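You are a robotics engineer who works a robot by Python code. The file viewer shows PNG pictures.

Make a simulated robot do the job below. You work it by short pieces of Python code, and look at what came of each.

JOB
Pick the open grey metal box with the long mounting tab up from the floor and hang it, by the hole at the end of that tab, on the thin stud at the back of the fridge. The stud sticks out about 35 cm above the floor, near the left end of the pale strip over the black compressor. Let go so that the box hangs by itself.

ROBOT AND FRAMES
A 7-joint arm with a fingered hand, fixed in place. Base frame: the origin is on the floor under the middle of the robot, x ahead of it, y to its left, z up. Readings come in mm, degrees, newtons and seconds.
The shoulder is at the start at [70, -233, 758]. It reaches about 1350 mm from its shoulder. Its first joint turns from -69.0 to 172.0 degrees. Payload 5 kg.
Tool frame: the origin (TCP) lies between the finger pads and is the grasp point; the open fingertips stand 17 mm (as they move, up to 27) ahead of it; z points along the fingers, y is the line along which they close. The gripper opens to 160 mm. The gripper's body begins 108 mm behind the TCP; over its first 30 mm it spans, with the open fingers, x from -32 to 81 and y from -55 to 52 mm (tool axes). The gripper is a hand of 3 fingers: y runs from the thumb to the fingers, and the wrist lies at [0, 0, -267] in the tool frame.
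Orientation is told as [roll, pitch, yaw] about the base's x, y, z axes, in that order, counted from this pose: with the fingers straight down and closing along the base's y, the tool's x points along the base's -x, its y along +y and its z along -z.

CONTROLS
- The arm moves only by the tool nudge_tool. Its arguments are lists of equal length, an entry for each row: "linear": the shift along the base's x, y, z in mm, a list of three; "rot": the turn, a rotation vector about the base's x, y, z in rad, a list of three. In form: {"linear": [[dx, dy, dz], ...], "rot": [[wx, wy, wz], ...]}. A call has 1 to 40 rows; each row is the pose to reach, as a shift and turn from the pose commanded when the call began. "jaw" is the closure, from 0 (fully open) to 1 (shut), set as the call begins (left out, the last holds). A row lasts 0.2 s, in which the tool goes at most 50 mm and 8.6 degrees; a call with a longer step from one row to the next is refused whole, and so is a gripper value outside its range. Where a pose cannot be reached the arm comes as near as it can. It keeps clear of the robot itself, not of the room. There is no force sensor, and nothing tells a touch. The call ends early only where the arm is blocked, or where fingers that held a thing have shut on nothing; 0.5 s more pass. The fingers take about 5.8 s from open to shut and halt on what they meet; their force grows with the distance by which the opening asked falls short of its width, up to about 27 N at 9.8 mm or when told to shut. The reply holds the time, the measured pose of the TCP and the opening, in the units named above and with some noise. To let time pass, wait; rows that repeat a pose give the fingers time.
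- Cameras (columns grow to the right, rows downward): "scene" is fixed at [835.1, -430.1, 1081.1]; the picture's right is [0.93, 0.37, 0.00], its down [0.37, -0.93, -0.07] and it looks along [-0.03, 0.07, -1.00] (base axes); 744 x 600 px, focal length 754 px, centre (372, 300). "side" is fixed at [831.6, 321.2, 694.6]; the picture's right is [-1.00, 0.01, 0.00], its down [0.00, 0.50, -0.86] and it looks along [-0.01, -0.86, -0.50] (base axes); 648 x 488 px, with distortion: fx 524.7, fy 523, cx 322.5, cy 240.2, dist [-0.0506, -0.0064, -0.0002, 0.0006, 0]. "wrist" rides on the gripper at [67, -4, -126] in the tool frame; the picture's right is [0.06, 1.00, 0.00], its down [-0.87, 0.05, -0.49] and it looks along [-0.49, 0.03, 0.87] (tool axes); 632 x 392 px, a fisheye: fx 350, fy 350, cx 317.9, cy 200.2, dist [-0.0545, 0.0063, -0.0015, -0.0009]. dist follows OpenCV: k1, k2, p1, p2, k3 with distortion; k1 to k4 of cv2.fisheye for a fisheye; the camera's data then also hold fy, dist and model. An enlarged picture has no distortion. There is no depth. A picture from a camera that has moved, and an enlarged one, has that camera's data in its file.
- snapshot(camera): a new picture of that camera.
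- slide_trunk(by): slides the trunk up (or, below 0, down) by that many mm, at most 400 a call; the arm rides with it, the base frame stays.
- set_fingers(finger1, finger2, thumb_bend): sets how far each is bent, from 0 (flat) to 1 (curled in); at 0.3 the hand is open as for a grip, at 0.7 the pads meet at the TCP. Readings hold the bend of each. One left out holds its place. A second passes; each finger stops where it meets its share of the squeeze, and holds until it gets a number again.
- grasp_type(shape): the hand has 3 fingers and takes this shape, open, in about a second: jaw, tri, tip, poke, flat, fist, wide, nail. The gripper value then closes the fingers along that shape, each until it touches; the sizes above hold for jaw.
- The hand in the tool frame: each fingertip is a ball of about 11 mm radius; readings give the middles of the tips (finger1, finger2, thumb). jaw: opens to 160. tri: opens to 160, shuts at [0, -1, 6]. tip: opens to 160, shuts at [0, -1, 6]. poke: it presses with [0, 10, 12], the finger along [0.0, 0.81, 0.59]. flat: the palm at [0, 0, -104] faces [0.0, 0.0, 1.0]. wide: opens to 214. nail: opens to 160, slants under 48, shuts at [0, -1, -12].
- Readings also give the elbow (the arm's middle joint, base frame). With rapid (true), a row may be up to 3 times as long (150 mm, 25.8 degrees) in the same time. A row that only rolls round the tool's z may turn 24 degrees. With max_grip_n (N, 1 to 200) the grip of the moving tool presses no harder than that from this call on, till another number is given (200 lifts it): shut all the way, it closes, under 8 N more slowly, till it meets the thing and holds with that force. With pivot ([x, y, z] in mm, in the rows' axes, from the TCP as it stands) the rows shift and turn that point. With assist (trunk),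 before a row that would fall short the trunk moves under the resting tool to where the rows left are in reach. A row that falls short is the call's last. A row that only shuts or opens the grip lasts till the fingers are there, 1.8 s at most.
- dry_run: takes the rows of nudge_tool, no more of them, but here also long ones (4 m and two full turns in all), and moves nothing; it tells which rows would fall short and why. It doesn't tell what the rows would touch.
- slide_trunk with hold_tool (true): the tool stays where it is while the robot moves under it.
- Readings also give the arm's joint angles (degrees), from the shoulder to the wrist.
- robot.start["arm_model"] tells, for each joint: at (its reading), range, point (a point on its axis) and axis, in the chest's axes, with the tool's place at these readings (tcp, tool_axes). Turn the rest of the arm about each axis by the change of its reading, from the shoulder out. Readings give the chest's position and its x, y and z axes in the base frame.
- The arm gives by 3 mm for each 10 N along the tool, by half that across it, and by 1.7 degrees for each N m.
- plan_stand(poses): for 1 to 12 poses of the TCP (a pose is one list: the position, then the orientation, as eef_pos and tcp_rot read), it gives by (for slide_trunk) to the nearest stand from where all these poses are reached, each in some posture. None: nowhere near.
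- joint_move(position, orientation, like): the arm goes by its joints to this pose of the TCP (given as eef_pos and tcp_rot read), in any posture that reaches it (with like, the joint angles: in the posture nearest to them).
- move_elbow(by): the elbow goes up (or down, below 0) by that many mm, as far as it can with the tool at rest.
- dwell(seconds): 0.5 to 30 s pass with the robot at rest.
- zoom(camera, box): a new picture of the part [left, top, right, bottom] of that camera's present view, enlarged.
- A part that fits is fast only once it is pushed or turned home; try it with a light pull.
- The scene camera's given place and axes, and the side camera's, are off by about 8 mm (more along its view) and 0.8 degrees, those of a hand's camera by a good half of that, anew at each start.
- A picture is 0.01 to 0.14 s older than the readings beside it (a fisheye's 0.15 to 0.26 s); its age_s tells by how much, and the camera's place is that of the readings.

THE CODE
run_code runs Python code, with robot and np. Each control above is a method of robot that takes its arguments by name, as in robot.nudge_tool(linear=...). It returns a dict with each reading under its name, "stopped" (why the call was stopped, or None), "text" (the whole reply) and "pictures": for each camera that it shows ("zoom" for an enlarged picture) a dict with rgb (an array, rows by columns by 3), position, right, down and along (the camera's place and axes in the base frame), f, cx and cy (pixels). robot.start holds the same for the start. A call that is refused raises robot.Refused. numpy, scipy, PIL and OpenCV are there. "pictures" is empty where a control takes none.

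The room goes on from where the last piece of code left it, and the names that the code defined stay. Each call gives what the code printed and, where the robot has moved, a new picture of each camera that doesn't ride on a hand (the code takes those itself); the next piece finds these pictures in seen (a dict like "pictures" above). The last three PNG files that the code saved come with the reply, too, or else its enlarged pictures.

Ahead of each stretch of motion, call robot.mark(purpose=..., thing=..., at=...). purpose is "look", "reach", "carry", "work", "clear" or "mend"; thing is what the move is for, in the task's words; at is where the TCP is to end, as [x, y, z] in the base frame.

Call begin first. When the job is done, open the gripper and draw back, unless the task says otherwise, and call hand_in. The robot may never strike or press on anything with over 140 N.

Request:
begin()

```text
The code runs in /workdir/runs/start0.
clock: 0.0
eef_pos: [569.1, -396.3, 489.9]
tcp_rot: [0.0, 0.0, 0.0]
grip_width: 159.6
shape: jaw
bend: [0.3, 0.3, 0.3]
fingertips: [[15.3, 90.0, 7.3], [-15.0, 89.4, 6.6], [0.5, -91.6, 5.5]]
joint angles: [123.4, 65.0, -118.0, 128.5, -83.9, 12.0, 60.8]
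elbow: [302.2, -727.1, 889.3]
trunk travel left (down, up): [-148.0, 792.0]
chest position: [2.0, -4.4, 757.6]
chest axes: [[1.0, -0.0002, -0.0031], [0.0002, 1.0, 0.0052], [0.0031, -0.0052, 1.0]]
at 0 s; pictures: scene, side
```

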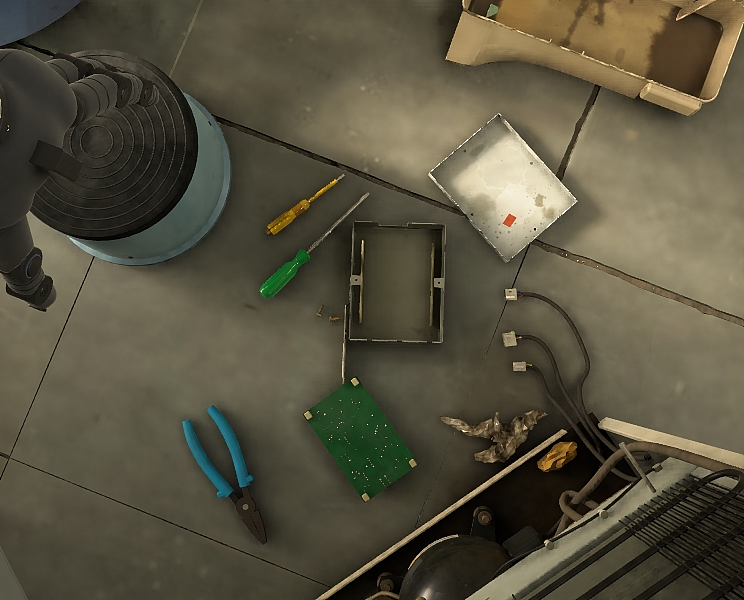

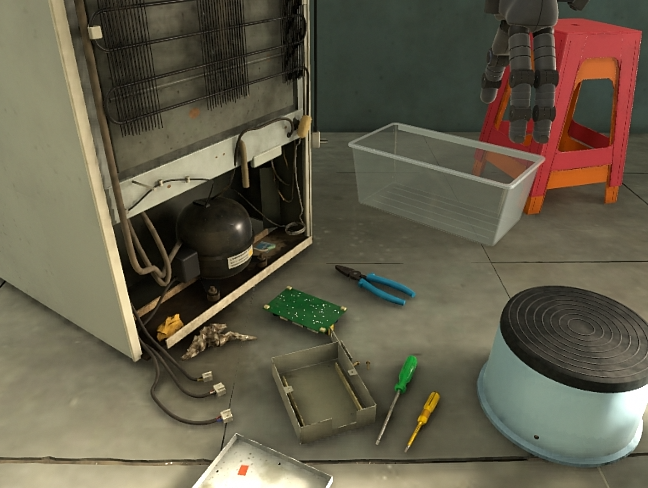

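```python
print(robot.start.keys())
print(robot.start['arm_model'])
from PIL import Image
def sv(p,name): Image.fromarray(p['rgb']).save(name)
z1=robot.zoom(camera='scene',box=[310,200,490,400])['pictures']['zoom']
z2=robot.zoom(camera='side',box=[255,315,395,455])['pictures']['zoom']
z3=robot.zoom(camera='side',box=[100,140,220,240])['pictures']['zoom']
for z in (z1,z2,z3): print({k:(v if k!='rgb' else v.shape) for k,v in z.items()})
sv(z1,'z1.png');sv(z2,'z2.png');sv(z3,'z3.png')
```

```text
dict_keys(['stopped', 'text', 'clock', 'eef_pos', 'tcp_rot', 'grip_width', 'shape', 'bend', 'fingertips', 'joint angles', 'elbow', 'trunk travel left (down, up)', 'chest position', 'chest axes', 'pictures', 'arm_model'])
{'at': [123.4, 64.96, -118.02, 128.46, -83.85, 12.02, 60.75], 'range': [[-66.0, 170.0], [-23.0, 147.0], [-147.0, 147.0], [2.0, 144.0], [-84.0, 84.0], [-115.0, 115.0], [-172.0, 172.0]], 'point': [[67.6, -141.4, 1.5], [67.6, -229.3, 1.9], [127.0, -381.7, 42.2], [300.6, -723.3, 137.9], [547.3, -378.4, 99.4], [564.9, -388.9, 7.4], [565.2, -389.4, -47.6]], 'axis': [[0.0, -1.0, 0.0052], [0.5532, -0.0043, -0.8331], [0.3526, -0.9048, 0.2388], [-0.1337, 0.2039, 0.9698], [0.8521, -0.476, 0.2175], [0.4887, 0.8724, -0.0056], [0.0055, -0.0095, -0.9999]], 'slides': [False, False, False, False, False, False, False], 'tcp': [566.4, -391.4, -259.3], 'tool_axes': [[-1.0, 0.0001, -0.0055], [0.0002, 1.0, -0.0095], [0.0055, -0.0095, -0.9999]]}
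{'position': array([ 835.1, -430.1, 1081.1]), 'right': array([0.9302, 0.3671, 0.    ]), 'down': array([ 0.3661, -0.9277, -0.0733]), 'along': array([-0.0269,  0.0681, -0.9973]), 'f': 2261.4, 'cx': 288.0, 'cy': 300.0, 'age_s': 0.123, 'rgb': (600, 744, 3)}
{'position': array([831.6, 321.2, 694.6]), 'right': array([-1.    ,  0.0076,  0.    ]), 'down': array([ 0.0038,  0.5018, -0.865 ]), 'along': array([-0.0066, -0.8649, -0.5018]), 'f': 1793.6, 'cx': 315.5, 'cy': -256.9, 'age_s': 0.12, 'rgb': (488, 648, 3)}
{'position': array([831.6, 321.2, 694.6]), 'right': array([-1.    ,  0.0076,  0.    ]), 'down': array([ 0.0038,  0.5018, -0.865 ]), 'along': array([-0.0066, -0.8649, -0.5018]), 'f': 2519.5, 'cx': 1111.4, 'cy': 488.3, 'age_s': 0.12, 'rgb': (488, 648, 3)}
at 0 s; pictures: z1.png, z2.png, z3.png
```

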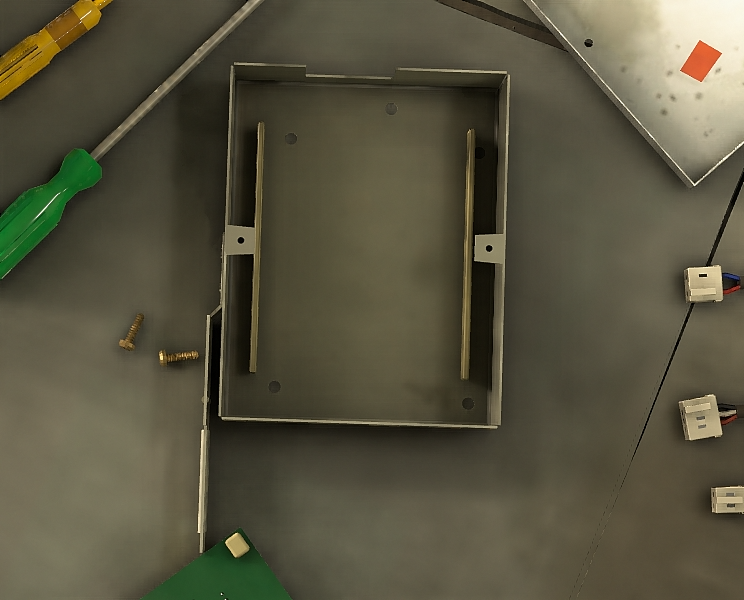

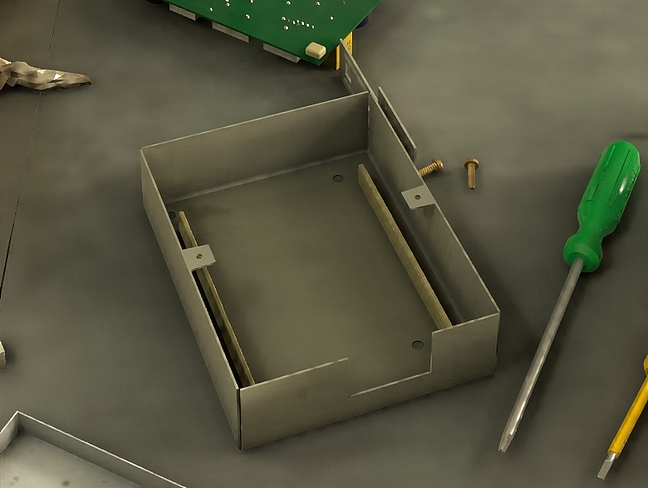

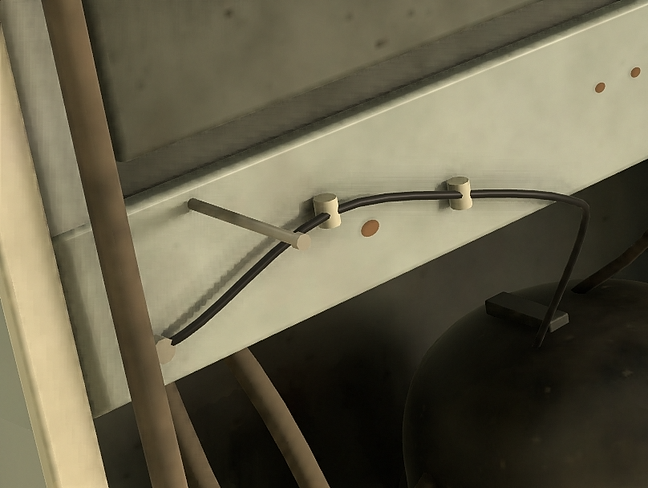

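```python
z4=robot.zoom(camera='scene',box=[590,410,714,510])['pictures']['zoom']
z5=robot.zoom(camera='side',box=[305,315,385,380])['pictures']['zoom']
z6=robot.zoom(camera='scene',box=[290,290,414,390])['pictures']['zoom']
for z in (z4,z5,z6): print({k:(v if k!='rgb' else v.shape) for k,v in z.items()})
sv(z4,'z1.png');sv(z5,'z2.png');sv(z6,'z3.png')
```

```text
{'position': array([ 835.1, -430.1, 1081.1]), 'right': array([0.9302, 0.3671, 0.    ]), 'down': array([ 0.3661, -0.9277, -0.0733]), 'along': array([-0.0269,  0.0681, -0.9973]), 'f': 4522.9, 'cx': -1308.0, 'cy': -660.0, 'age_s': 0.123, 'rgb': (600, 744, 3)}
{'position': array([831.6, 321.2, 694.6]), 'right': array([-1.    ,  0.0076,  0.    ]), 'down': array([ 0.0038,  0.5018, -0.865 ]), 'along': array([-0.0066, -0.8649, -0.5018]), 'f': 3892.0, 'cx': 156.3, 'cy': -557.2, 'age_s': 0.12, 'rgb': (488, 648, 3)}
{'position': array([ 835.1, -430.1, 1081.1]), 'right': array([0.9302, 0.3671, 0.    ]), 'down': array([ 0.3661, -0.9277, -0.0733]), 'along': array([-0.0269,  0.0681, -0.9973]), 'f': 4522.9, 'cx': 492.0, 'cy': 60.0, 'age_s': 0.123, 'rgb': (600, 744, 3)}
at 0 s; pictures: z1.png, z2.png, z3.png
```

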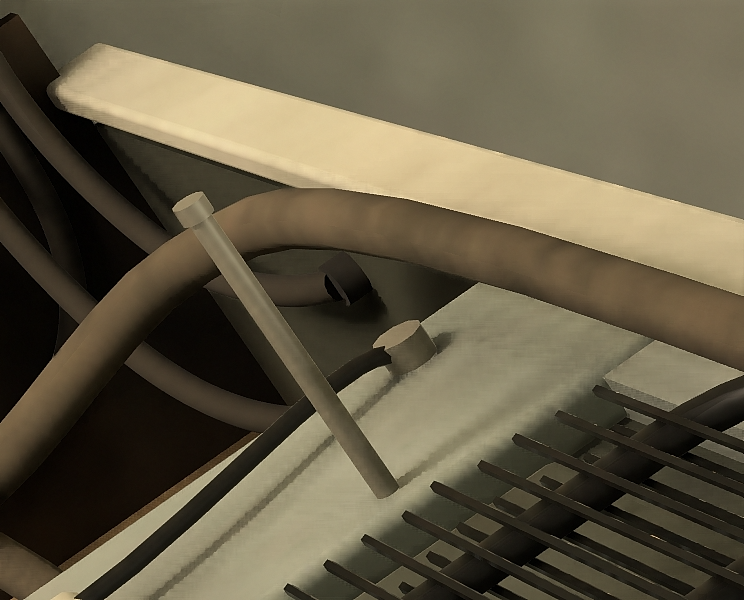

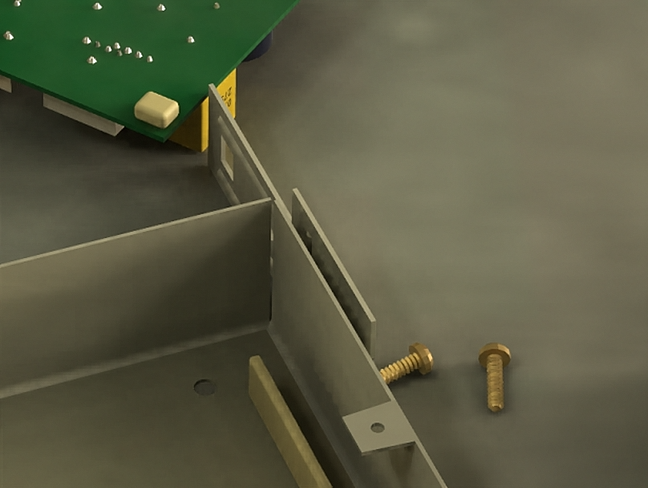

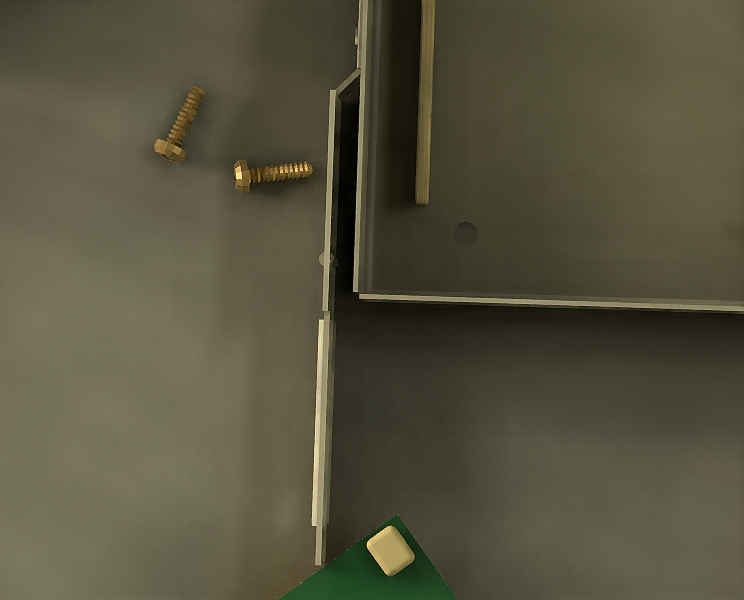

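```python
np.set_printoptions(precision=2,suppress=True)
def ray(p,u,v):
    d=np.array(p['right'])*(u-p['cx'])/p['f']+np.array(p['down'])*(v-p['cy'])/p['f']+np.array(p['along'])
    return np.array(p['position'],float),d/np.linalg.norm(d)
def tri(*rs):
    A=np.zeros((3,3));b=np.zeros(3)
    for o,d in rs:
        M=np.eye(3)-np.outer(d,d);A+=M;b+=M@o
    x=np.linalg.solve(A,b)
    return x,[round(float(np.linalg.norm(np.cross(x-o,d))),2) for o,d in rs]
def onz(r,z):
    o,d=r;return o+d*(z-o[2])/d[2]
pts={'A':((232,63),(499,312)),'B':((510,72),(239,389)),'C':((499,428),(141,149)),'D':((219,418),(369,92)),'e1':((241,240),(417,197)),'e2':((489,248),(199,257)),
'h1':((274,386),(338,178)),'h2':((291,138),(418,345))}
for k,(a,b) in pts.items(): print(k,*tri(ray(z1,*a),ray(z2,*b)))
print('head',*tri(ray(z4,190,203),ray(z3,304,241)))
print('base',*tri(ray(z4,386,492),ray(z3,191,204)))
print('tabend top',*tri(ray(z6,318,564),ray(z5,211,85)))
print('tab hi a',*tri(ray(z6,333,91),ray(z5,374,321)))
print('tab hi b',*tri(ray(z6,325,310),ray(z5,295,189)))
print('screw',*tri(ray(z6,170,152),ray(z5,495,355)))
z7=robot.zoom(camera='side',box=[320,320,360,360])['pictures']['zoom']
sv(z7,'z1.png')
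w=robot.snapshot(camera='wrist')['pictures']['wrist'];sv(w,'z2.png')
print({k:(v if k!='rgb' else v.shape) for k,v in w.items()})
z8=robot.zoom(camera='side',box=[60,0,330,380])['pictures']['zoom']
sv(z8,'z3.png')
```

```text
A [ 742.3  -266.83   47.15] [0.54, 0.54]
B [ 862.61 -223.68   47.23] [1.22, 1.22]
C [ 917.62 -378.6    45.57] [0.83, 0.83]
D [ 797.37 -421.32   45.97] [0.32, 0.32]
e1 [ 776.32 -341.67   46.79] [0.65, 0.65]
e2 [ 883.69 -303.22   45.95] [0.65, 0.65]
h1 [ 814.48 -397.28    6.66] [0.49, 0.49]
h2 [ 778.09 -283.75    6.19] [0.78, 0.78]
head [1085.94 -421.11  357.09] [0.46, 0.46]
base [1131.12 -451.96  356.45] [0.18, 0.18]
tabend top [ 811.66 -481.59   32.92] [0.62, 0.62]
tab hi a [ 774.94 -379.35   44.63] [0.86, 0.86]
tab hi b [ 791.93 -426.7    44.76] [0.73, 0.73]
screw [ 742.25 -405.27    9.04] [0.88, 0.88]
{'position': array([ 503.9, -400.8,  616. ]), 'right': array([-0.06,  1.  ,  0.  ]), 'down': array([0.87, 0.05, 0.49]), 'along': array([ 0.49,  0.03, -0.87]), 'f': 350.0, 'cx': 317.9, 'cy': 200.2, 'fy': 350.0, 'dist': array([-0.05,  0.01, -0.  , -0.  ]), 'model': 'fisheye', 'age_s': 0.191, 'rgb': (392, 632, 3)}
at 0 s; pictures: z1.png, z2.png, z3.png
```

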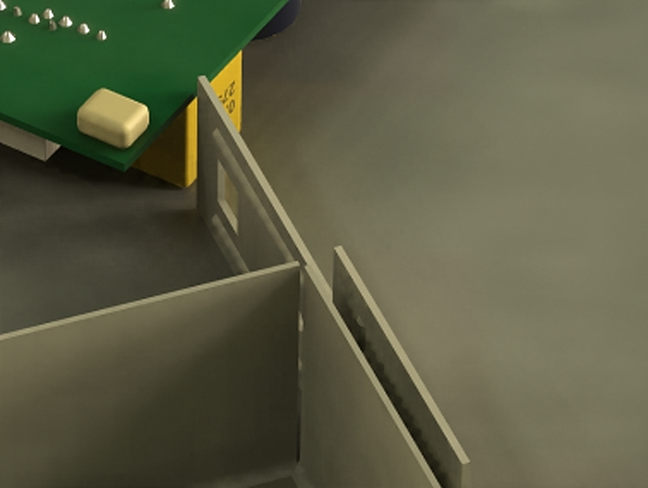

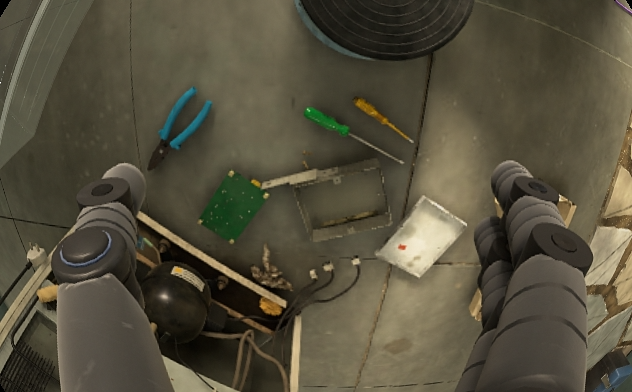

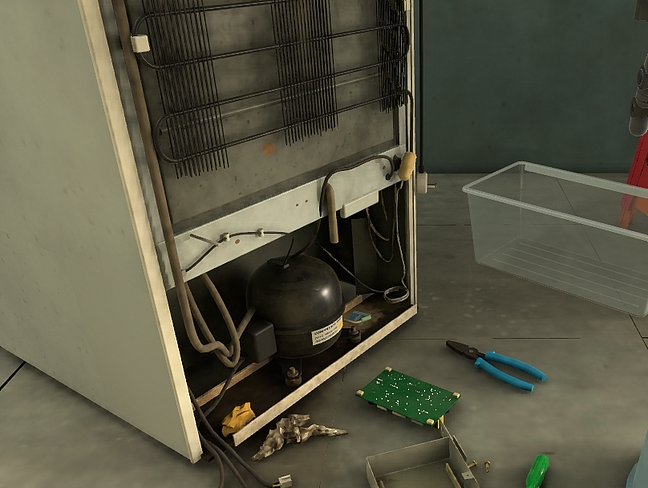

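```python
w1=robot.zoom(camera='wrist',box=[250,150,350,212])['pictures']['zoom'];sv(w1,'z1.png')
w2=robot.zoom(camera='wrist',box=[240,140,410,250])['pictures']['zoom'];sv(w2,'z2.png')
w3=robot.zoom(camera='wrist',box=[140,250,340,392])['pictures']['zoom'];sv(w3,'z3.png')
for z in (w1,w2,w3): print({k:(v if k!='rgb' else v.shape) for k,v in z.items()})
```

```text
{'position': array([ 503.9, -400.8,  616. ]), 'right': array([-0.06,  1.  ,  0.  ]), 'down': array([0.87, 0.05, 0.49]), 'along': array([ 0.49,  0.03, -0.87]), 'f': 2169.6, 'cx': 430.2, 'cy': 437.5, 'age_s': 0.191, 'rgb': (632, 632, 3)}
{'position': array([ 503.9, -400.8,  616. ]), 'right': array([-0.06,  1.  ,  0.  ]), 'down': array([0.87, 0.05, 0.49]), 'along': array([ 0.49,  0.03, -0.87]), 'f': 1255.2, 'cx': 288.0, 'cy': 335.4, 'age_s': 0.191, 'rgb': (632, 632, 3)}
{'position': array([ 503.9, -400.8,  616. ]), 'right': array([-0.06,  1.  ,  0.  ]), 'down': array([0.87, 0.05, 0.49]), 'along': array([ 0.49,  0.03, -0.87]), 'f': 862.5, 'cx': 569.8, 'cy': -53.2, 'age_s': 0.191, 'rgb': (632, 632, 3)}
at 0 s; pictures: z1.png, z2.png, z3.png
```

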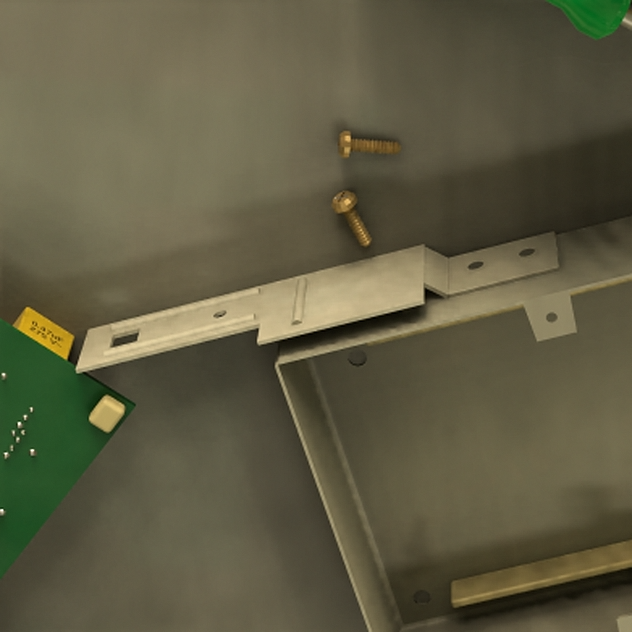

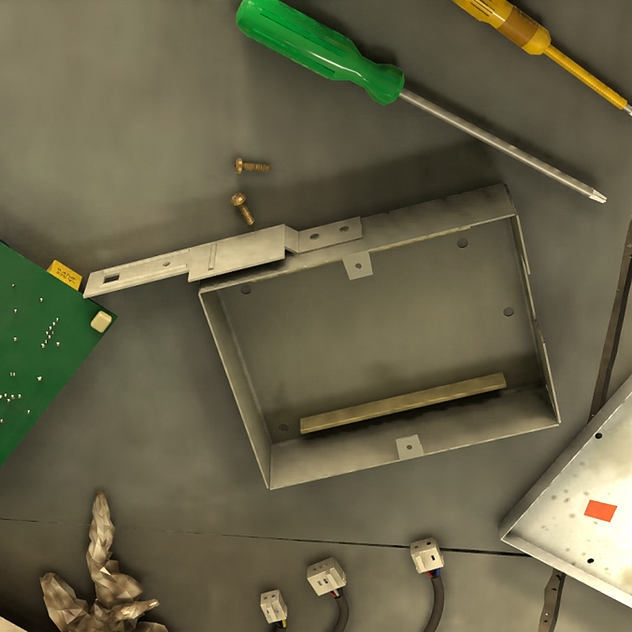

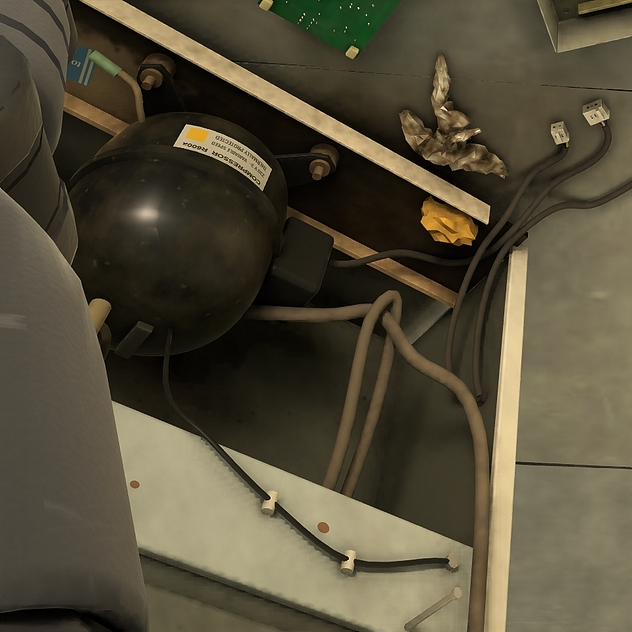

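```python
s1=robot.zoom(camera='side',box=[90,160,290,370])['pictures']['zoom'];sv(s1,'z1.png')
s2=robot.zoom(camera='scene',box=[470,380,744,600])['pictures']['zoom'];sv(s2,'z2.png')
s3=robot.zoom(camera='scene',box=[290,360,590,600])['pictures']['zoom'];sv(s3,'z3.png')
for z in (s1,s2,s3): print({k:(v if k!='rgb' else v.shape) for k,v in z.items() if k in('f','cx','cy')})
```

```text
{'f': 1197.9, 'cx': 630.4, 'cy': 185.8}
{'f': 2046.8, 'cx': -266.1, 'cy': -214.6}
{'f': 1869.5, 'cx': 203.4, 'cy': -144.0}
at 0 s; pictures: z1.png, z2.png, z3.png
```

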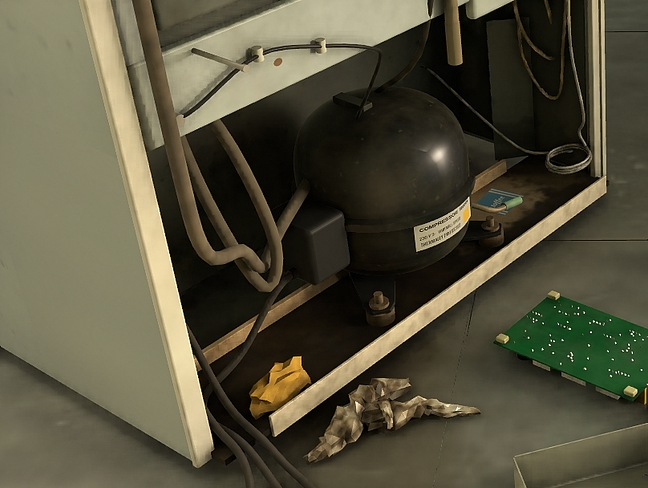

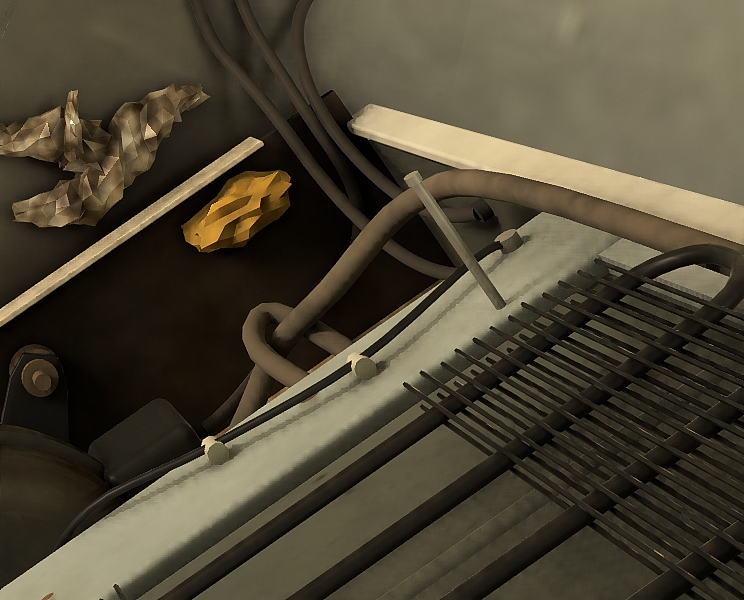

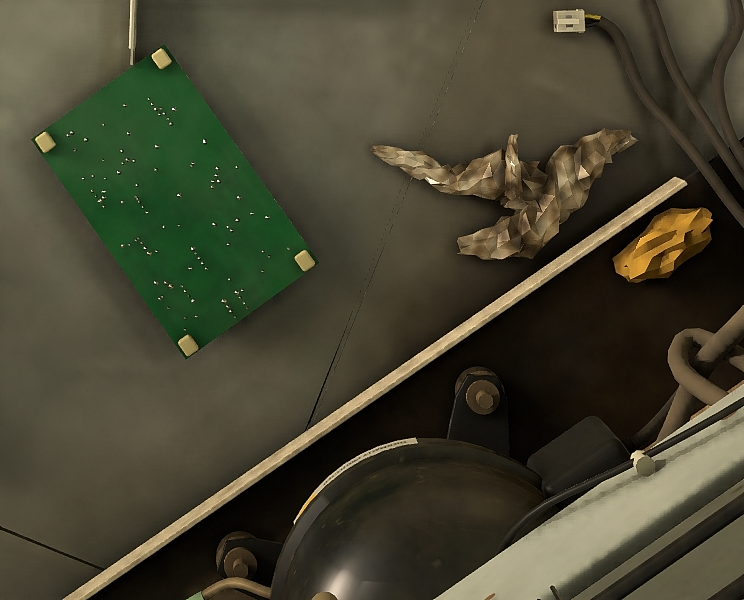

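```python
f1=robot.zoom(camera='side',box=[460,40,580,150])['pictures']['zoom'];sv(f1,'z1.png')
f2=robot.zoom(camera='scene',box=[0,40,340,320])['pictures']['zoom'];sv(f2,'z2.png')
w4=robot.zoom(camera='wrist',box=[225,320,305,392])['pictures']['zoom'];sv(w4,'z3.png')
for z in (f1,f2,w4): print({k:(v if k!='rgb' else v.shape) for k,v in z.items() if k in('f','cx','cy')})
np.set_printoptions(precision=4,suppress=True)
print(w4['right'],w4['down'],w4['along'],w['dist'])
np.set_printoptions(precision=2,suppress=True)
```

```text
{'f': 2241.1, 'cx': -532.2, 'cy': 875.7}
{'f': 1615.3, 'cx': 797.1, 'cy': 557.1}
{'f': 2213.8, 'cx': 704.5, 'cy': -794.4}
[-0.0615  0.9981  0.0015] [0.8693 0.0529 0.4913] [ 0.4904  0.0315 -0.871 ] [-0.0545  0.0063 -0.0015 -0.0009]
at 0 s; pictures: z1.png, z2.png, z3.png
```

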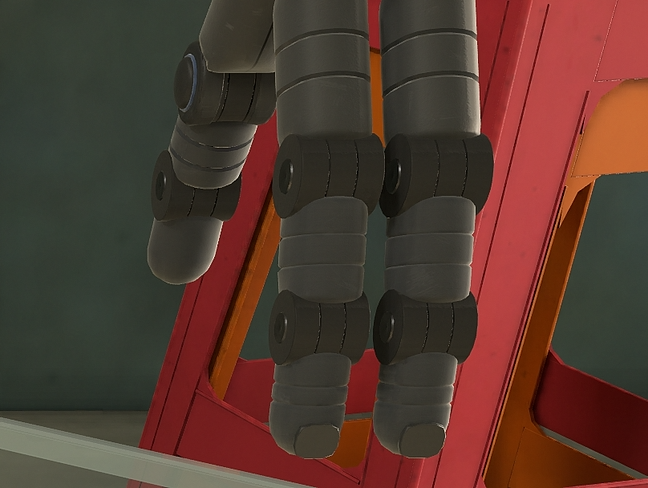

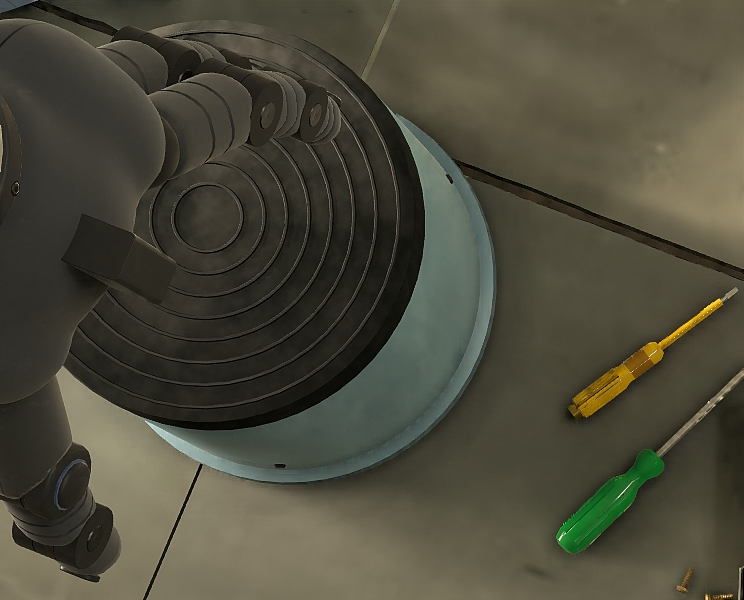

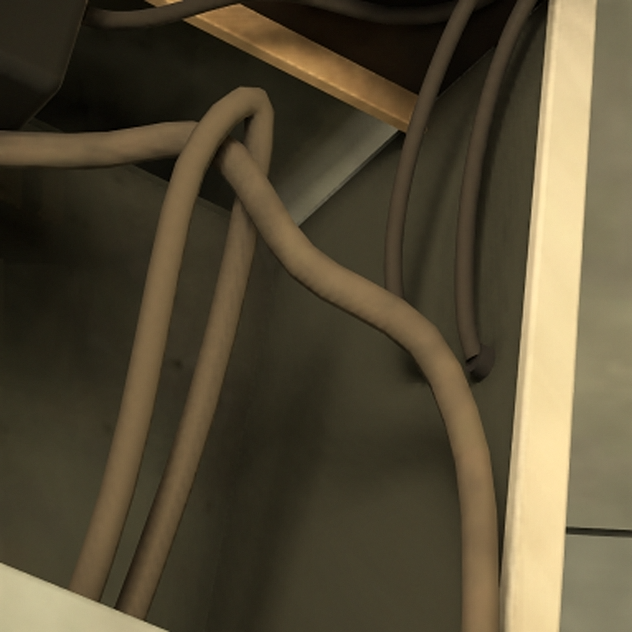

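```python
from scipy.optimize import least_squares
from scipy.spatial.transform import Rotation as Rot
R0=np.diag([-1.,1,-1])
def Rtool(rpy): return Rot.from_euler('xyz',rpy,degrees=True).as_matrix()@R0
def rpy_of(R): return Rot.from_matrix(R@R0).as_euler('xyz',degrees=True)
for p in (z1,z4,z6,s2,s3,f2): p['cam']='scene'
for p in (z2,z3,z5,z7,z8,s1,f1): p['cam']='side'
for p in (w1,w2,w3,w4): p['cam']='wrist'
ci={'scene':0,'side':1,'wrist':2}
corr=np.zeros((3,6))
def campose(p,c=None):
    c=corr if c is None else c
    k=c[ci[p['cam']]]
    R=np.array([p['right'],p['down'],p['along']]).T
    return np.array(p['position'])+R@k[:3], R@Rot.from_rotvec(k[3:]).as_matrix()
def proj(p,X,c=None):
    o,R=campose(p,c);q=(np.asarray(X)-o)@R
    return np.stack([p['cx']+p['f']*q[...,0]/q[...,2],p['cy']+p['f']*q[...,1]/q[...,2]],-1)
def cray(p,u,v):
    o,R=campose(p);d=R@np.array([(u-p['cx'])/p['f'],(v-p['cy'])/p['f'],1]);return o,d/np.linalg.norm(d)
obs={'A':[(z1,232,63),(z2,499,312),(w2,516,213)],'B':[(z1,510,72),(z2,239,389),(w2,561,424)],
'C':[(z1,499,428),(z2,141,149),(w2,269,489)],'D':[(z1,219,418),(z2,369,92),(w2,199,290)],
'e1':[(z1,241,240),(z2,417,197),(w2,358,266)],'e2':[(z1,489,248),(z2,199,257),(w2,410,447)],
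'h1':[(z1,274,386),(z2,338,178),(w2,246,290)],'h2':[(z1,291,138),(z2,418,345),(w2,462,243)],
'head':[(z4,190,203),(z3,304,241),(w3,458,592)],'base':[(z4,386,492),(z3,191,204),(w3,407,627)],
'pad1':[(s3,304,260),(s1,553,294),(w3,352,53)],'pad2':[(z6,391,550),(z5,157,105),(w1,107,415)],
'bolt1':[(s2,42,380),(s1,379,295),(w3,319,175)],'bolt2':[(s3,238,567),(s1,490,218),(w3,146,82)],
}
tcp0=np.array(robot.start['eef_pos']);Rs=Rtool(robot.start['tcp_rot']);ft=np.array(robot.start['fingertips'])
known=[(tcp0+Rs@ft[0],f1,410,421),(tcp0+Rs@ft[1],f1,306,421),(tcp0+Rs@ft[2],f1,179,254),(tcp0+Rs@ft[2],f2,92,548),(tcp0+Rs@ft[1],f2,313,117)]
for X,p,u,v in known: print(proj(p,X),u,v)
names=list(obs)
X0=np.array([tri(*[ray(*o) for o in obs[n]])[0] for n in names])
def res(x):
    c=x[:18].reshape(3,6);P=dict(zip(names,x[18:].reshape(-1,3)));r=[]
    for n in names:
        for p,u,v in obs[n]: r+=list((proj(p,P[n],c)-[u,v])/p['f']/0.0007)
    for X,p,u,v in known: r+=list((proj(p,X,c)-[u,v])/p['f']/0.003)
    for i,s in enumerate((1,1,.55)): r+=list(c[i,:3]/(np.array([4,4,8])*s))+list(c[i,3:]/(0.009*s))
    r+=[(P['h1'][2]-1)/.7,(P['h2'][2]-1)/.7]+[(P[a][2]-P['A'][2])/.4 for a in 'BCD']
    return np.array(r)
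sol=least_squares(res,np.r_[np.zeros(18),X0.ravel()],x_scale='jac')
corr=sol.x[:18].reshape(3,6);P=dict(zip(names,sol.x[18:].reshape(-1,3)))
print(sol.cost,corr[:,:3],np.degrees(corr[:,3:]))
for n in names: print(n,P[n],[proj(p,P[n])-[u,v] for p,u,v in obs[n]])
for X,p,u,v in known: print(proj(p,X),u,v)
```

```text
[407.81 419.33] 410 421
[303.52 416.58] 306 421
[181.09 250.35] 179 254
[ 70.56 556.54] 92 548
[299.68 128.09] 313 117
903.9721637378236 [[-5.17 -4.3  -4.99]
 [ 5.93 -8.61 10.04]
 [-1.96  1.19 -4.79]] [[-0.97 -0.09  0.94]
 [-0.24 -0.37  0.53]
 [ 0.7  -0.65 -0.42]]
A [ 742.71 -280.8    41.85] [array([0.42, 2.24]), array([0.87, 0.66]), array([0.32, 0.12])]
B [ 864.13 -238.32   42.12] [array([-1.07, -0.65]), array([-1.39,  0.81]), array([-0.47, -0.56])]
C [ 918.81 -394.5    41.78] [array([ 3.62, -0.33]), array([ 1.23, -1.35]), array([-0.  , -0.71])]
D [ 796.76 -436.99   41.56] [array([3.47, 2.77]), array([ 3.92, -1.75]), array([0.93, 0.45])]
e1 [ 776.72 -356.48   42.08] [array([2.4, 2.6]), array([ 1.13, -0.71]), array([ 0.79, -0.48])]
e2 [ 885.09 -318.38   41.77] [array([ 2.34, -0.08]), array([ 0.59, -0.63]), array([-0.01, -0.56])]
h1 [ 815.04 -413.56    0.89] [array([4.06, 2.69]), array([ 2.38, -1.06]), array([ 0.77, -0.51])]
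h2 [ 778.99 -298.51    0.79] [array([1.09, 1.17]), array([ 0.65, -0.55]), array([ 0.47, -0.08])]
head [1084.8  -435.64  358.08] [array([1.18, 1.22]), array([ 0.56, -0.84]), array([ 0.22, -0.17])]
base [1130.06 -467.15  357.7 ] [array([6.74, 0.41]), array([ 3.54, -0.75]), array([ 0.06, -0.3 ])]
pad1 [ 912.69 -557.57   73.02] [array([-33.95, -17.56]), array([-19.46,   6.82]), array([-4.07,  3.83])]
pad2 [ 825.89 -489.62   28.19] [array([8.89, 7.6 ]), array([ 6.35, -2.83]), array([ 1.95, -1.2 ])]
bolt1 [1056.06 -596.45   54.47] [array([ 6.7, -0.4]), array([ 2.87, -0.56]), array([-0.4 , -0.64])]
bolt2 [ 963.14 -729.9    54.84] [array([6.79, 4.73]), array([ 5.62, -1.51]), array([ 1.26, -0.59])]
[415.45 422.62] 410 421
[308.87 420.94] 306 421
[184.38 248.74] 179 254
[ 93.69 552.3 ] 92 548
[311.06 121.74] 313 117
at 0 s; pictures: none, as the robot has not moved
```

```python
obs['pad1'][1]=(s1,502,338)
obs['pad3']=[(s3,188,345),(s1,553,294),(w3,265,4)]
names=list(obs)
X0=np.array([tri(*[ray(*o) for o in obs[n]])[0] for n in names])
sol=least_squares(res,np.r_[np.zeros(18),X0.ravel()],x_scale='jac')
corr=sol.x[:18].reshape(3,6);P=dict(zip(names,sol.x[18:].reshape(-1,3)))
print(sol.cost,corr[:,:3],np.degrees(corr[:,3:]))
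for n in names: print(n,P[n],np.array([proj(p,P[n])-[u,v] for p,u,v in obs[n]]).ravel())
for X,p,u,v in known: print(proj(p,X),u,v)
unit=lambda v:np.array(v,float)/np.linalg.norm(v)
by=(P['A']-P['D']+P['B']-P['C']);by[2]=0;by=unit(by);bz=np.array([0,0,1.]);bx=np.cross(by,bz)
Rb0=np.array([bx,by,bz]).T;Ob0=P['D']*[1,1,0]
tob=lambda X:(X-Ob0)@Rb0
for n in 'A B C D e1 e2 h1 h2'.split(): print(n,tob(P[n]))
def onplane(r,p0,nrm):
    o,d=r;return o+d*((p0-o)@nrm)/(d@nrm)
te=tri(cray(z6,318,564),cray(z7,202,77),cray(w1,77,372));print('tab end',tob(te[0]),te[1])
ta=tri(cray(z6,333,91),cray(z7,465,463),cray(w1,424,304));print('ta',tob(ta[0]),ta[1])
tb=tri(cray(z6,325,310),cray(z7,337,247),cray(w1,258,344));print('tb',tob(tb[0]),tb[1])
for nm,uv in dict(h_a=(113,336),h_b=(138,331),h_c=(136,342),h_d=(111,348),endbot=(89,329),small=(220,314),wbot=(424,245),wb2=(259,283)).items(): print(nm,tob(onplane(cray(w1,*uv),te[0]-bx*.7,bx)))
for nm,uv in dict(a=(219,160),b=(238,194),c=(238,236),d=(219,202),endbot=(198,211)).items(): print(nm,tob(onplane(cray(z7,*uv),te[0]+bx*.7,bx)))
for nm,uv in dict(a=(448,257),b=(556,232),c=(557,268),d=(448,294)).items(): print('root',nm,tob(onplane(cray(w1,*uv),P['D']-bx*2,bx)))
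print(bx,by,Ob0)
```

```text
17.689801539618994 [[-3.6   0.73 -5.66]
 [-4.51 -1.13  1.96]
 [ 0.27 -2.87 -2.38]] [[-0.36 -0.06  0.12]
 [ 0.02  0.31  0.08]
 [ 0.43 -0.17 -0.57]]
A [ 740.96 -274.15   41.6 ] [0.5  0.8  0.65 0.23 0.05 0.1 ]
B [ 862.45 -230.58   41.81] [-0.82 -0.23 -0.62  0.9  -0.41 -0.17]
C [ 917.44 -386.37   41.59] [ 0.12 -1.52 -0.75 -0.49 -0.38 -0.3 ]
D [ 795.59 -429.75   41.39] [-0.01 -0.46  1.22 -0.56 -0.04  0.7 ]
e1 [ 775.23 -349.53   41.96] [ 0.59  0.29 -0.22 -0.44  0.2  -0.34]
e2 [ 883.53 -310.57   41.55] [ 0.63 -0.62 -0.04 -0.23 -0.19 -0.21]
h1 [ 813.6  -405.93    1.2 ] [ 0.75  0.29 -0.41 -0.22  0.11 -0.54]
h2 [ 777.2  -291.33    0.89] [ 0.34  0.1  -0.4  -0.56  0.26 -0.33]
head [1086.88 -428.44  354.95] [-1.9   0.13 -0.66  0.72 -0.01  0.18]
base [1132.23 -459.68  354.68] [ 1.25  0.29  0.75 -0.03  0.03 -0.04]
pad1 [ 940.59 -557.02   27.8 ] [ 0.66  0.32  0.03 -0.47  0.18 -0.28]
pad2 [ 824.76 -481.77   28.64] [-0.79  0.09 -1.06 -0.41  0.23 -0.19]
bolt1 [1055.18 -586.65   54.49] [-0.49 -2.11 -0.67  0.41 -0.75  0.15]
bolt2 [ 963.45 -720.31   54.15] [-0.74  1.33  0.98  0.83  0.32  0.52]
pad3 [ 896.9  -624.89   27.87] [-0.38  1.03  0.23 -0.04  0.35  0.07]
[411.18 422.42] 410 421
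[307.03 419.7 ] 306 421
[181.04 252.92] 179 254
[ 88.88 546.05] 92 548
[313.71 120.49] 313 117
A [  0.14 164.91  41.6 ]
B [129.19 165.66  41.81]
C [129.33   0.45  41.59]
D [ 0.    0.   41.39]
e1 [ 7.43 82.42 41.96]
e2 [122.52  83.22  41.55]
h1 [24.89 16.48  1.2 ]
h2 [ 28.61 136.67   0.89]
tab end [ -6.43 -62.57  28.08] [0.13, 0.54, 0.5]
ta [-6.32 47.28 39.98] [0.47, 0.58, 0.71]
tb [-6.42 -3.66 39.99] [0.22, 0.45, 0.53]
h_a [ -7.13 -53.27  10.75]
h_b [ -7.13 -44.91  11.7 ]
h_c [ -7.13 -44.53  19.56]
h_d [ -7.13 -52.7   19.38]
endbot [ -7.13 -62.72   0.72]
small [ -7.13 -17.87  14.35]
wbot [-7.13 47.2   0.87]
wb2 [-7.13 -6.54 -1.81]
a [ -5.73 -51.54  19.12]
b [ -5.73 -42.95  18.85]
c [ -5.73 -42.68  10.26]
d [ -5.73 -51.3   10.47]
endbot [ -5.73 -60.74   0.95]
root a [-2.   53.5   2.58]
root b [-2.   87.81  4.08]
root c [-2.   86.92 30.07]
root d [-2.   53.47 29.37]
[ 0.94  0.33 -0.  ] [-0.33  0.94  0.  ] [ 795.59 -429.75    0.  ]
at 0 s; pictures: none, as the robot has not moved
```

```python
n=P['head']-P['base'];print('stud len',np.linalg.norm(n));n[2]=0;n=unit(n);t=np.cross([0,0,1.],n);print(n,t, unit(P['bolt2']-P['bolt1']))
Rf=np.array([n,t,[0,0,1]]).T;Of=P['base']*[1,1,0]
tof=lambda X:(X-Of)@Rf
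def T(nm,*o):
    X,e=tri(*[cray(*a) for a in o]);print(nm,tof(X),e);return X
T('clip1',(s2,362,366),(z3,327,198),(w3,347,570))
T('clip2',(s2,216,450),(z3,459,182),(w3,269,511))
T('grommet',(z4,396,334),(z3,163,349),(w3,453,562))
T('railend',(s2,256,141),(s1,272,418),(w3,489,222))
T('loop bottom',(s2,262,316),(s1,264,285),(w4,247,100))
T('pipe bend',(s2,395,212),(s1,212,257),(w4,408,325))
T('pipe bend2',(s2,340,282),(s1,243,251),(w4,308,268))
T('pipe end',(s2,283,335),(s1,259,267),(w4,232,152))
T('side wall foot',(s2,356,122),(s1,200,463),(w3,519,245))
T('relay corner',(s2,160,402),(s1,342,212),(w3,333,238))
T('comp top',(s1,362,108),(w3,147,326))
for nm,a in dict(lo1=(z3,200,370),lo2=(z3,600,180),lo3=(w3,400,519),lo4=(w3,150,417),hi1=(z3,200,180),hi2=(z3,600,20),cable=(z3,230,295),cable2=(z3,260,268)).items(): print(nm,tof(onplane(cray(*a),P['base']+(n*5 if 'cable' in nm else 0),n)))
# vertical pipe, by curve matching
def curve_tri(pa,A,pb,B,nm):
    B=np.array(B,float);Bs=np.concatenate([np.linspace(B[i],B[i+1],60) for i in range(len(B)-1)])
    for a in A:
        best=min((tri(cray(pa,*a),cray(pb,*b)) for b in Bs),key=lambda r:r[1][0]);print(nm,tof(best[0]),best[1])
curve_tri(s1,[(143,10),(157,70),(170,130),(184,190),(200,243)],s2,[(744,238),(650,218),(560,195),(480,182),(440,186),(400,208),(380,230)],'pipe')
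curve_tri(s1,[(222,135),(243,175),(265,215),(276,255)],w4,[(88,590),(130,430),(160,260),(185,170),(215,120)],'loopA')
print('cond. wire ends',[tof(onplane(cray(s2,*uv),P['base']+n*20,n)) for uv in [(405,385),(597,261)]])
T('label',(s3,416,440),(s1,414,228),(w3,264,191))
T('label2',(s3,299,520),(s1,469,198),(w3,174,146))
d=np.linalg.norm(P['head']-campose(z4)[0]);print('mm/px',((P['head']-campose(z4)[0])@campose(z4)[1][:,2])/z4['f'])
Image.fromarray(z4['rgb'][170:290,150:270]).resize((840,840),Image.BICUBIC).save('z1.png')
Image.fromarray(z3['rgb'][180:270,175:335]).resize((1120,630),Image.BICUBIC).save('z2.png')
```

```text
stud len 55.07045685875186
[-0.82  0.57  0.  ] [-0.57 -0.82  0.  ] [-0.57 -0.82 -0.  ]
clip1 [  5.38  50.39 339.94] [0.19, 0.17, 0.03]
clip2 [  5.54 109.76 325.23] [0.37, 0.25, 0.33]
grommet [  5.18 -24.98 312.57] [0.3, 0.21, 0.31]
railend [ 23.63 -10.02  37.83] [1.04, 0.24, 0.89]
loop bottom [-28.37  45.78 116.34] [2.01, 2.75, 0.85]
pipe bend [ -3.14 -15.86 186.52] [3.8, 2.24, 3.88]
pipe bend2 [-15.9   17.88 171.81] [2.46, 2.14, 0.83]
pipe end [-33.69  45.37 133.09] [0.34, 0.79, 1.05]
side wall foot [ -3.42 -63.34  15.87] [2.54, 1.77, 1.21]
relay corner [-13.5  119.83 136.59] [15.73, 17.4, 24.8]
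comp top [-69.83 212.55 202.04] [1.02, 1.02]
lo1 [  0.    -9.49 296.43]
lo2 [ -0.   185.68 297.59]
lo3 [ -0.    17.23 297.54]
lo4 [ -0.   197.47 298.52]
hi1 [  0.     4.85 361.59]
hi2 [ -0.   194.78 361.35]
cable [  5.     4.34 320.68]
cable2 [  5.    18.12 325.45]
pipe [ 18.14 -43.43 403.45] [0.02, 0.02]
pipe [ 17.5  -42.33 360.34] [0.09, 0.09]
pipe [ 15.39 -40.89 314.07] [0.08, 0.08]
pipe [ 12.76 -38.26 264.11] [0.0, 0.0]
pipe [  4.86 -29.43 211.71] [0.02, 0.02]
loopA [-54.6   48.62 250.86] [0.12, 0.12]
loopA [-43.59  53.17 215.64] [0.18, 0.18]
loopA [-33.97  60.3  177.07] [0.1, 0.1]
loopA [-27.44  59.28 140.57] [0.06, 0.06]
cond. wire ends [array([ 20.  ,  52.81, 418.63]), array([ 20.  , -19.35, 425.5 ])]
label [  6.72 189.18 111.43] [1.44, 1.57, 0.58]
label2 [  5.94 264.18 108.37] [2.61, 1.71, 4.0]
mm/px 0.16003539626342464
at 0 s; pictures: z1.png, z2.png
```

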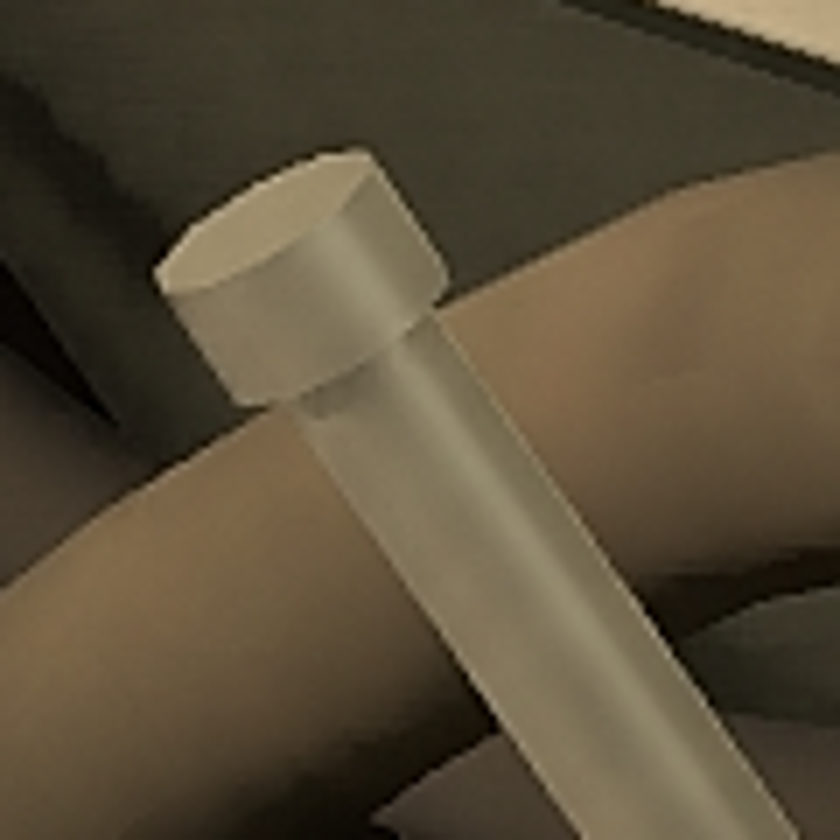

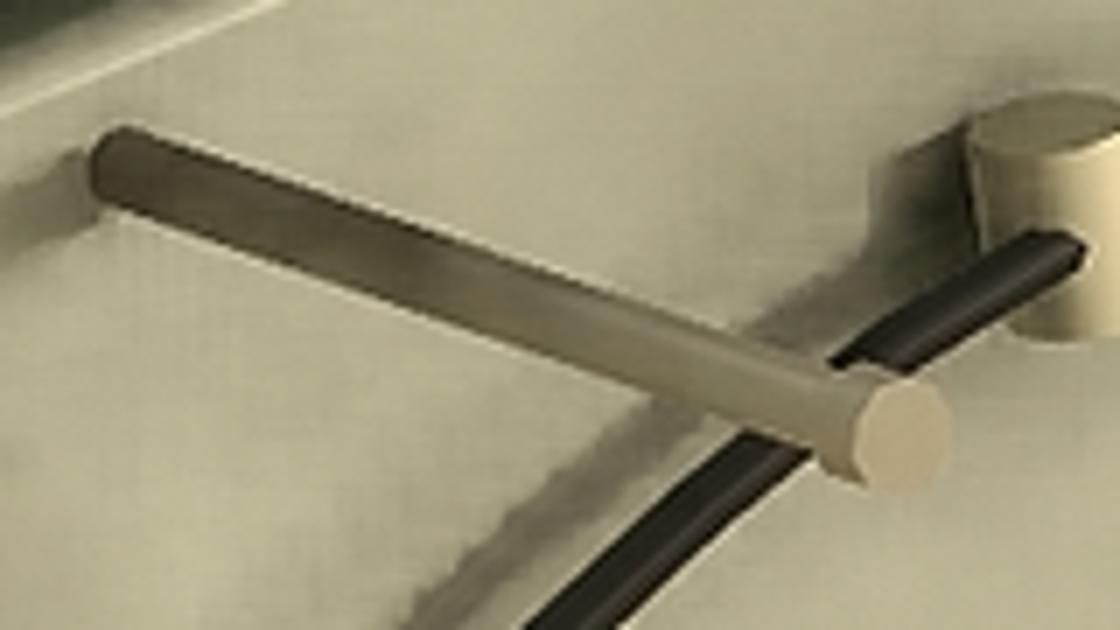

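```python
for nm,o in dict(fd=[(f2,315,114),(f1,278,328)],fm=[(f2,268,116),(f1,286,176)],td=[(f2,96,539),(f1,160,186)],tm=[(f2,72,485),(f1,186,82)]).items():
    X,e=tri(*[cray(*a) for a in o]);print(nm,(X-tcp0)@Rs,e)
HOLE=np.array([-6.4,-48,15.])
HEAD=P['head'].copy()
Rb1=np.array([n,[0,0,-1.],np.cross(n,[0,0,-1.])]).T
def graspR(th):
    z=np.array([0,np.sin(th),-np.cos(th)]);y=np.array([1.,0,0]);return np.array([np.cross(y,z),y,z]).T
def rows(p0,Ra,poses):
    return dict(linear=[(p-p0).tolist() for p,R in poses],rot=[Rot.from_matrix(R@Ra.T).as_rotvec().tolist() for p,R in poses])
for th in (0,15,25):
    G=graspR(np.radians(th));g=np.array([64,76,22.])-G[:,2]*12.5
    pg=Ob0+Rb0@g;Rg=Rb0@G
    pf=HEAD-n*20+Rb1@(g-HOLE);Rfin=Rb1@G
    print(th,pg,rpy_of(Rg),pf,rpy_of(Rfin))
    print(robot.plan_stand(poses=[list(pg)+list(rpy_of(Rg)),list(pf)+list(rpy_of(Rfin))])['text'])
    print(robot.dry_run(**rows(tcp0,Rs,[(pg+[0,0,100],Rg),(pg,Rg),(pg+[0,0,100],Rg),(pf+n*60,Rfin),(pf,Rfin)]))['text'])
```

```text
fd [-26.23  86.03 -19.68] [0.88, 0.88]
fm [-27.    71.46 -58.67] [0.25, 0.25]
td [-12.18 -86.14 -19.52] [0.33, 0.33]
tm [-14.22 -69.05 -57.85] [0.32, 0.32]
solution.py:74: UserWarning: Gimbal lock detected. Setting third angle to zero since it is not possible to uniquely determine all angles.
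0 [ 830.72 -336.81   34.5 ] [  0.     0.   -70.61] [1034.31 -415.91  230.95] [ 55.44 -90.     0.  ]
by: -100.0
every row is in reach
fingertips at the last pose, as now bent (base frame): [[964.0, -359.0, 217.0], [964.0, -359.0, 247.0], [1113.0, -464.0, 232.0]]
15 [ 831.8  -339.86   34.07] [  0.    15.   -70.61] [1034.55 -415.56  234.18] [ -0.   -75.    55.44]
by: -100.0
every row is in reach
fingertips at the last pose, as now bent (base frame): [[962.0, -362.0, 219.0], [966.0, -355.0, 248.0], [1113.0, -463.0, 234.0]]
25 [ 832.48 -341.79   33.33] [  0.    25.   -70.61] [1034.97 -414.94  236.23] [  0.   -65.    55.44]
by: -100.0
every row is in reach
fingertips at the last pose, as now bent (base frame): [[961.0, -363.0, 221.0], [968.0, -353.0, 248.0], [1113.0, -463.0, 235.0]]
at 0 s; pictures: scene, side
```

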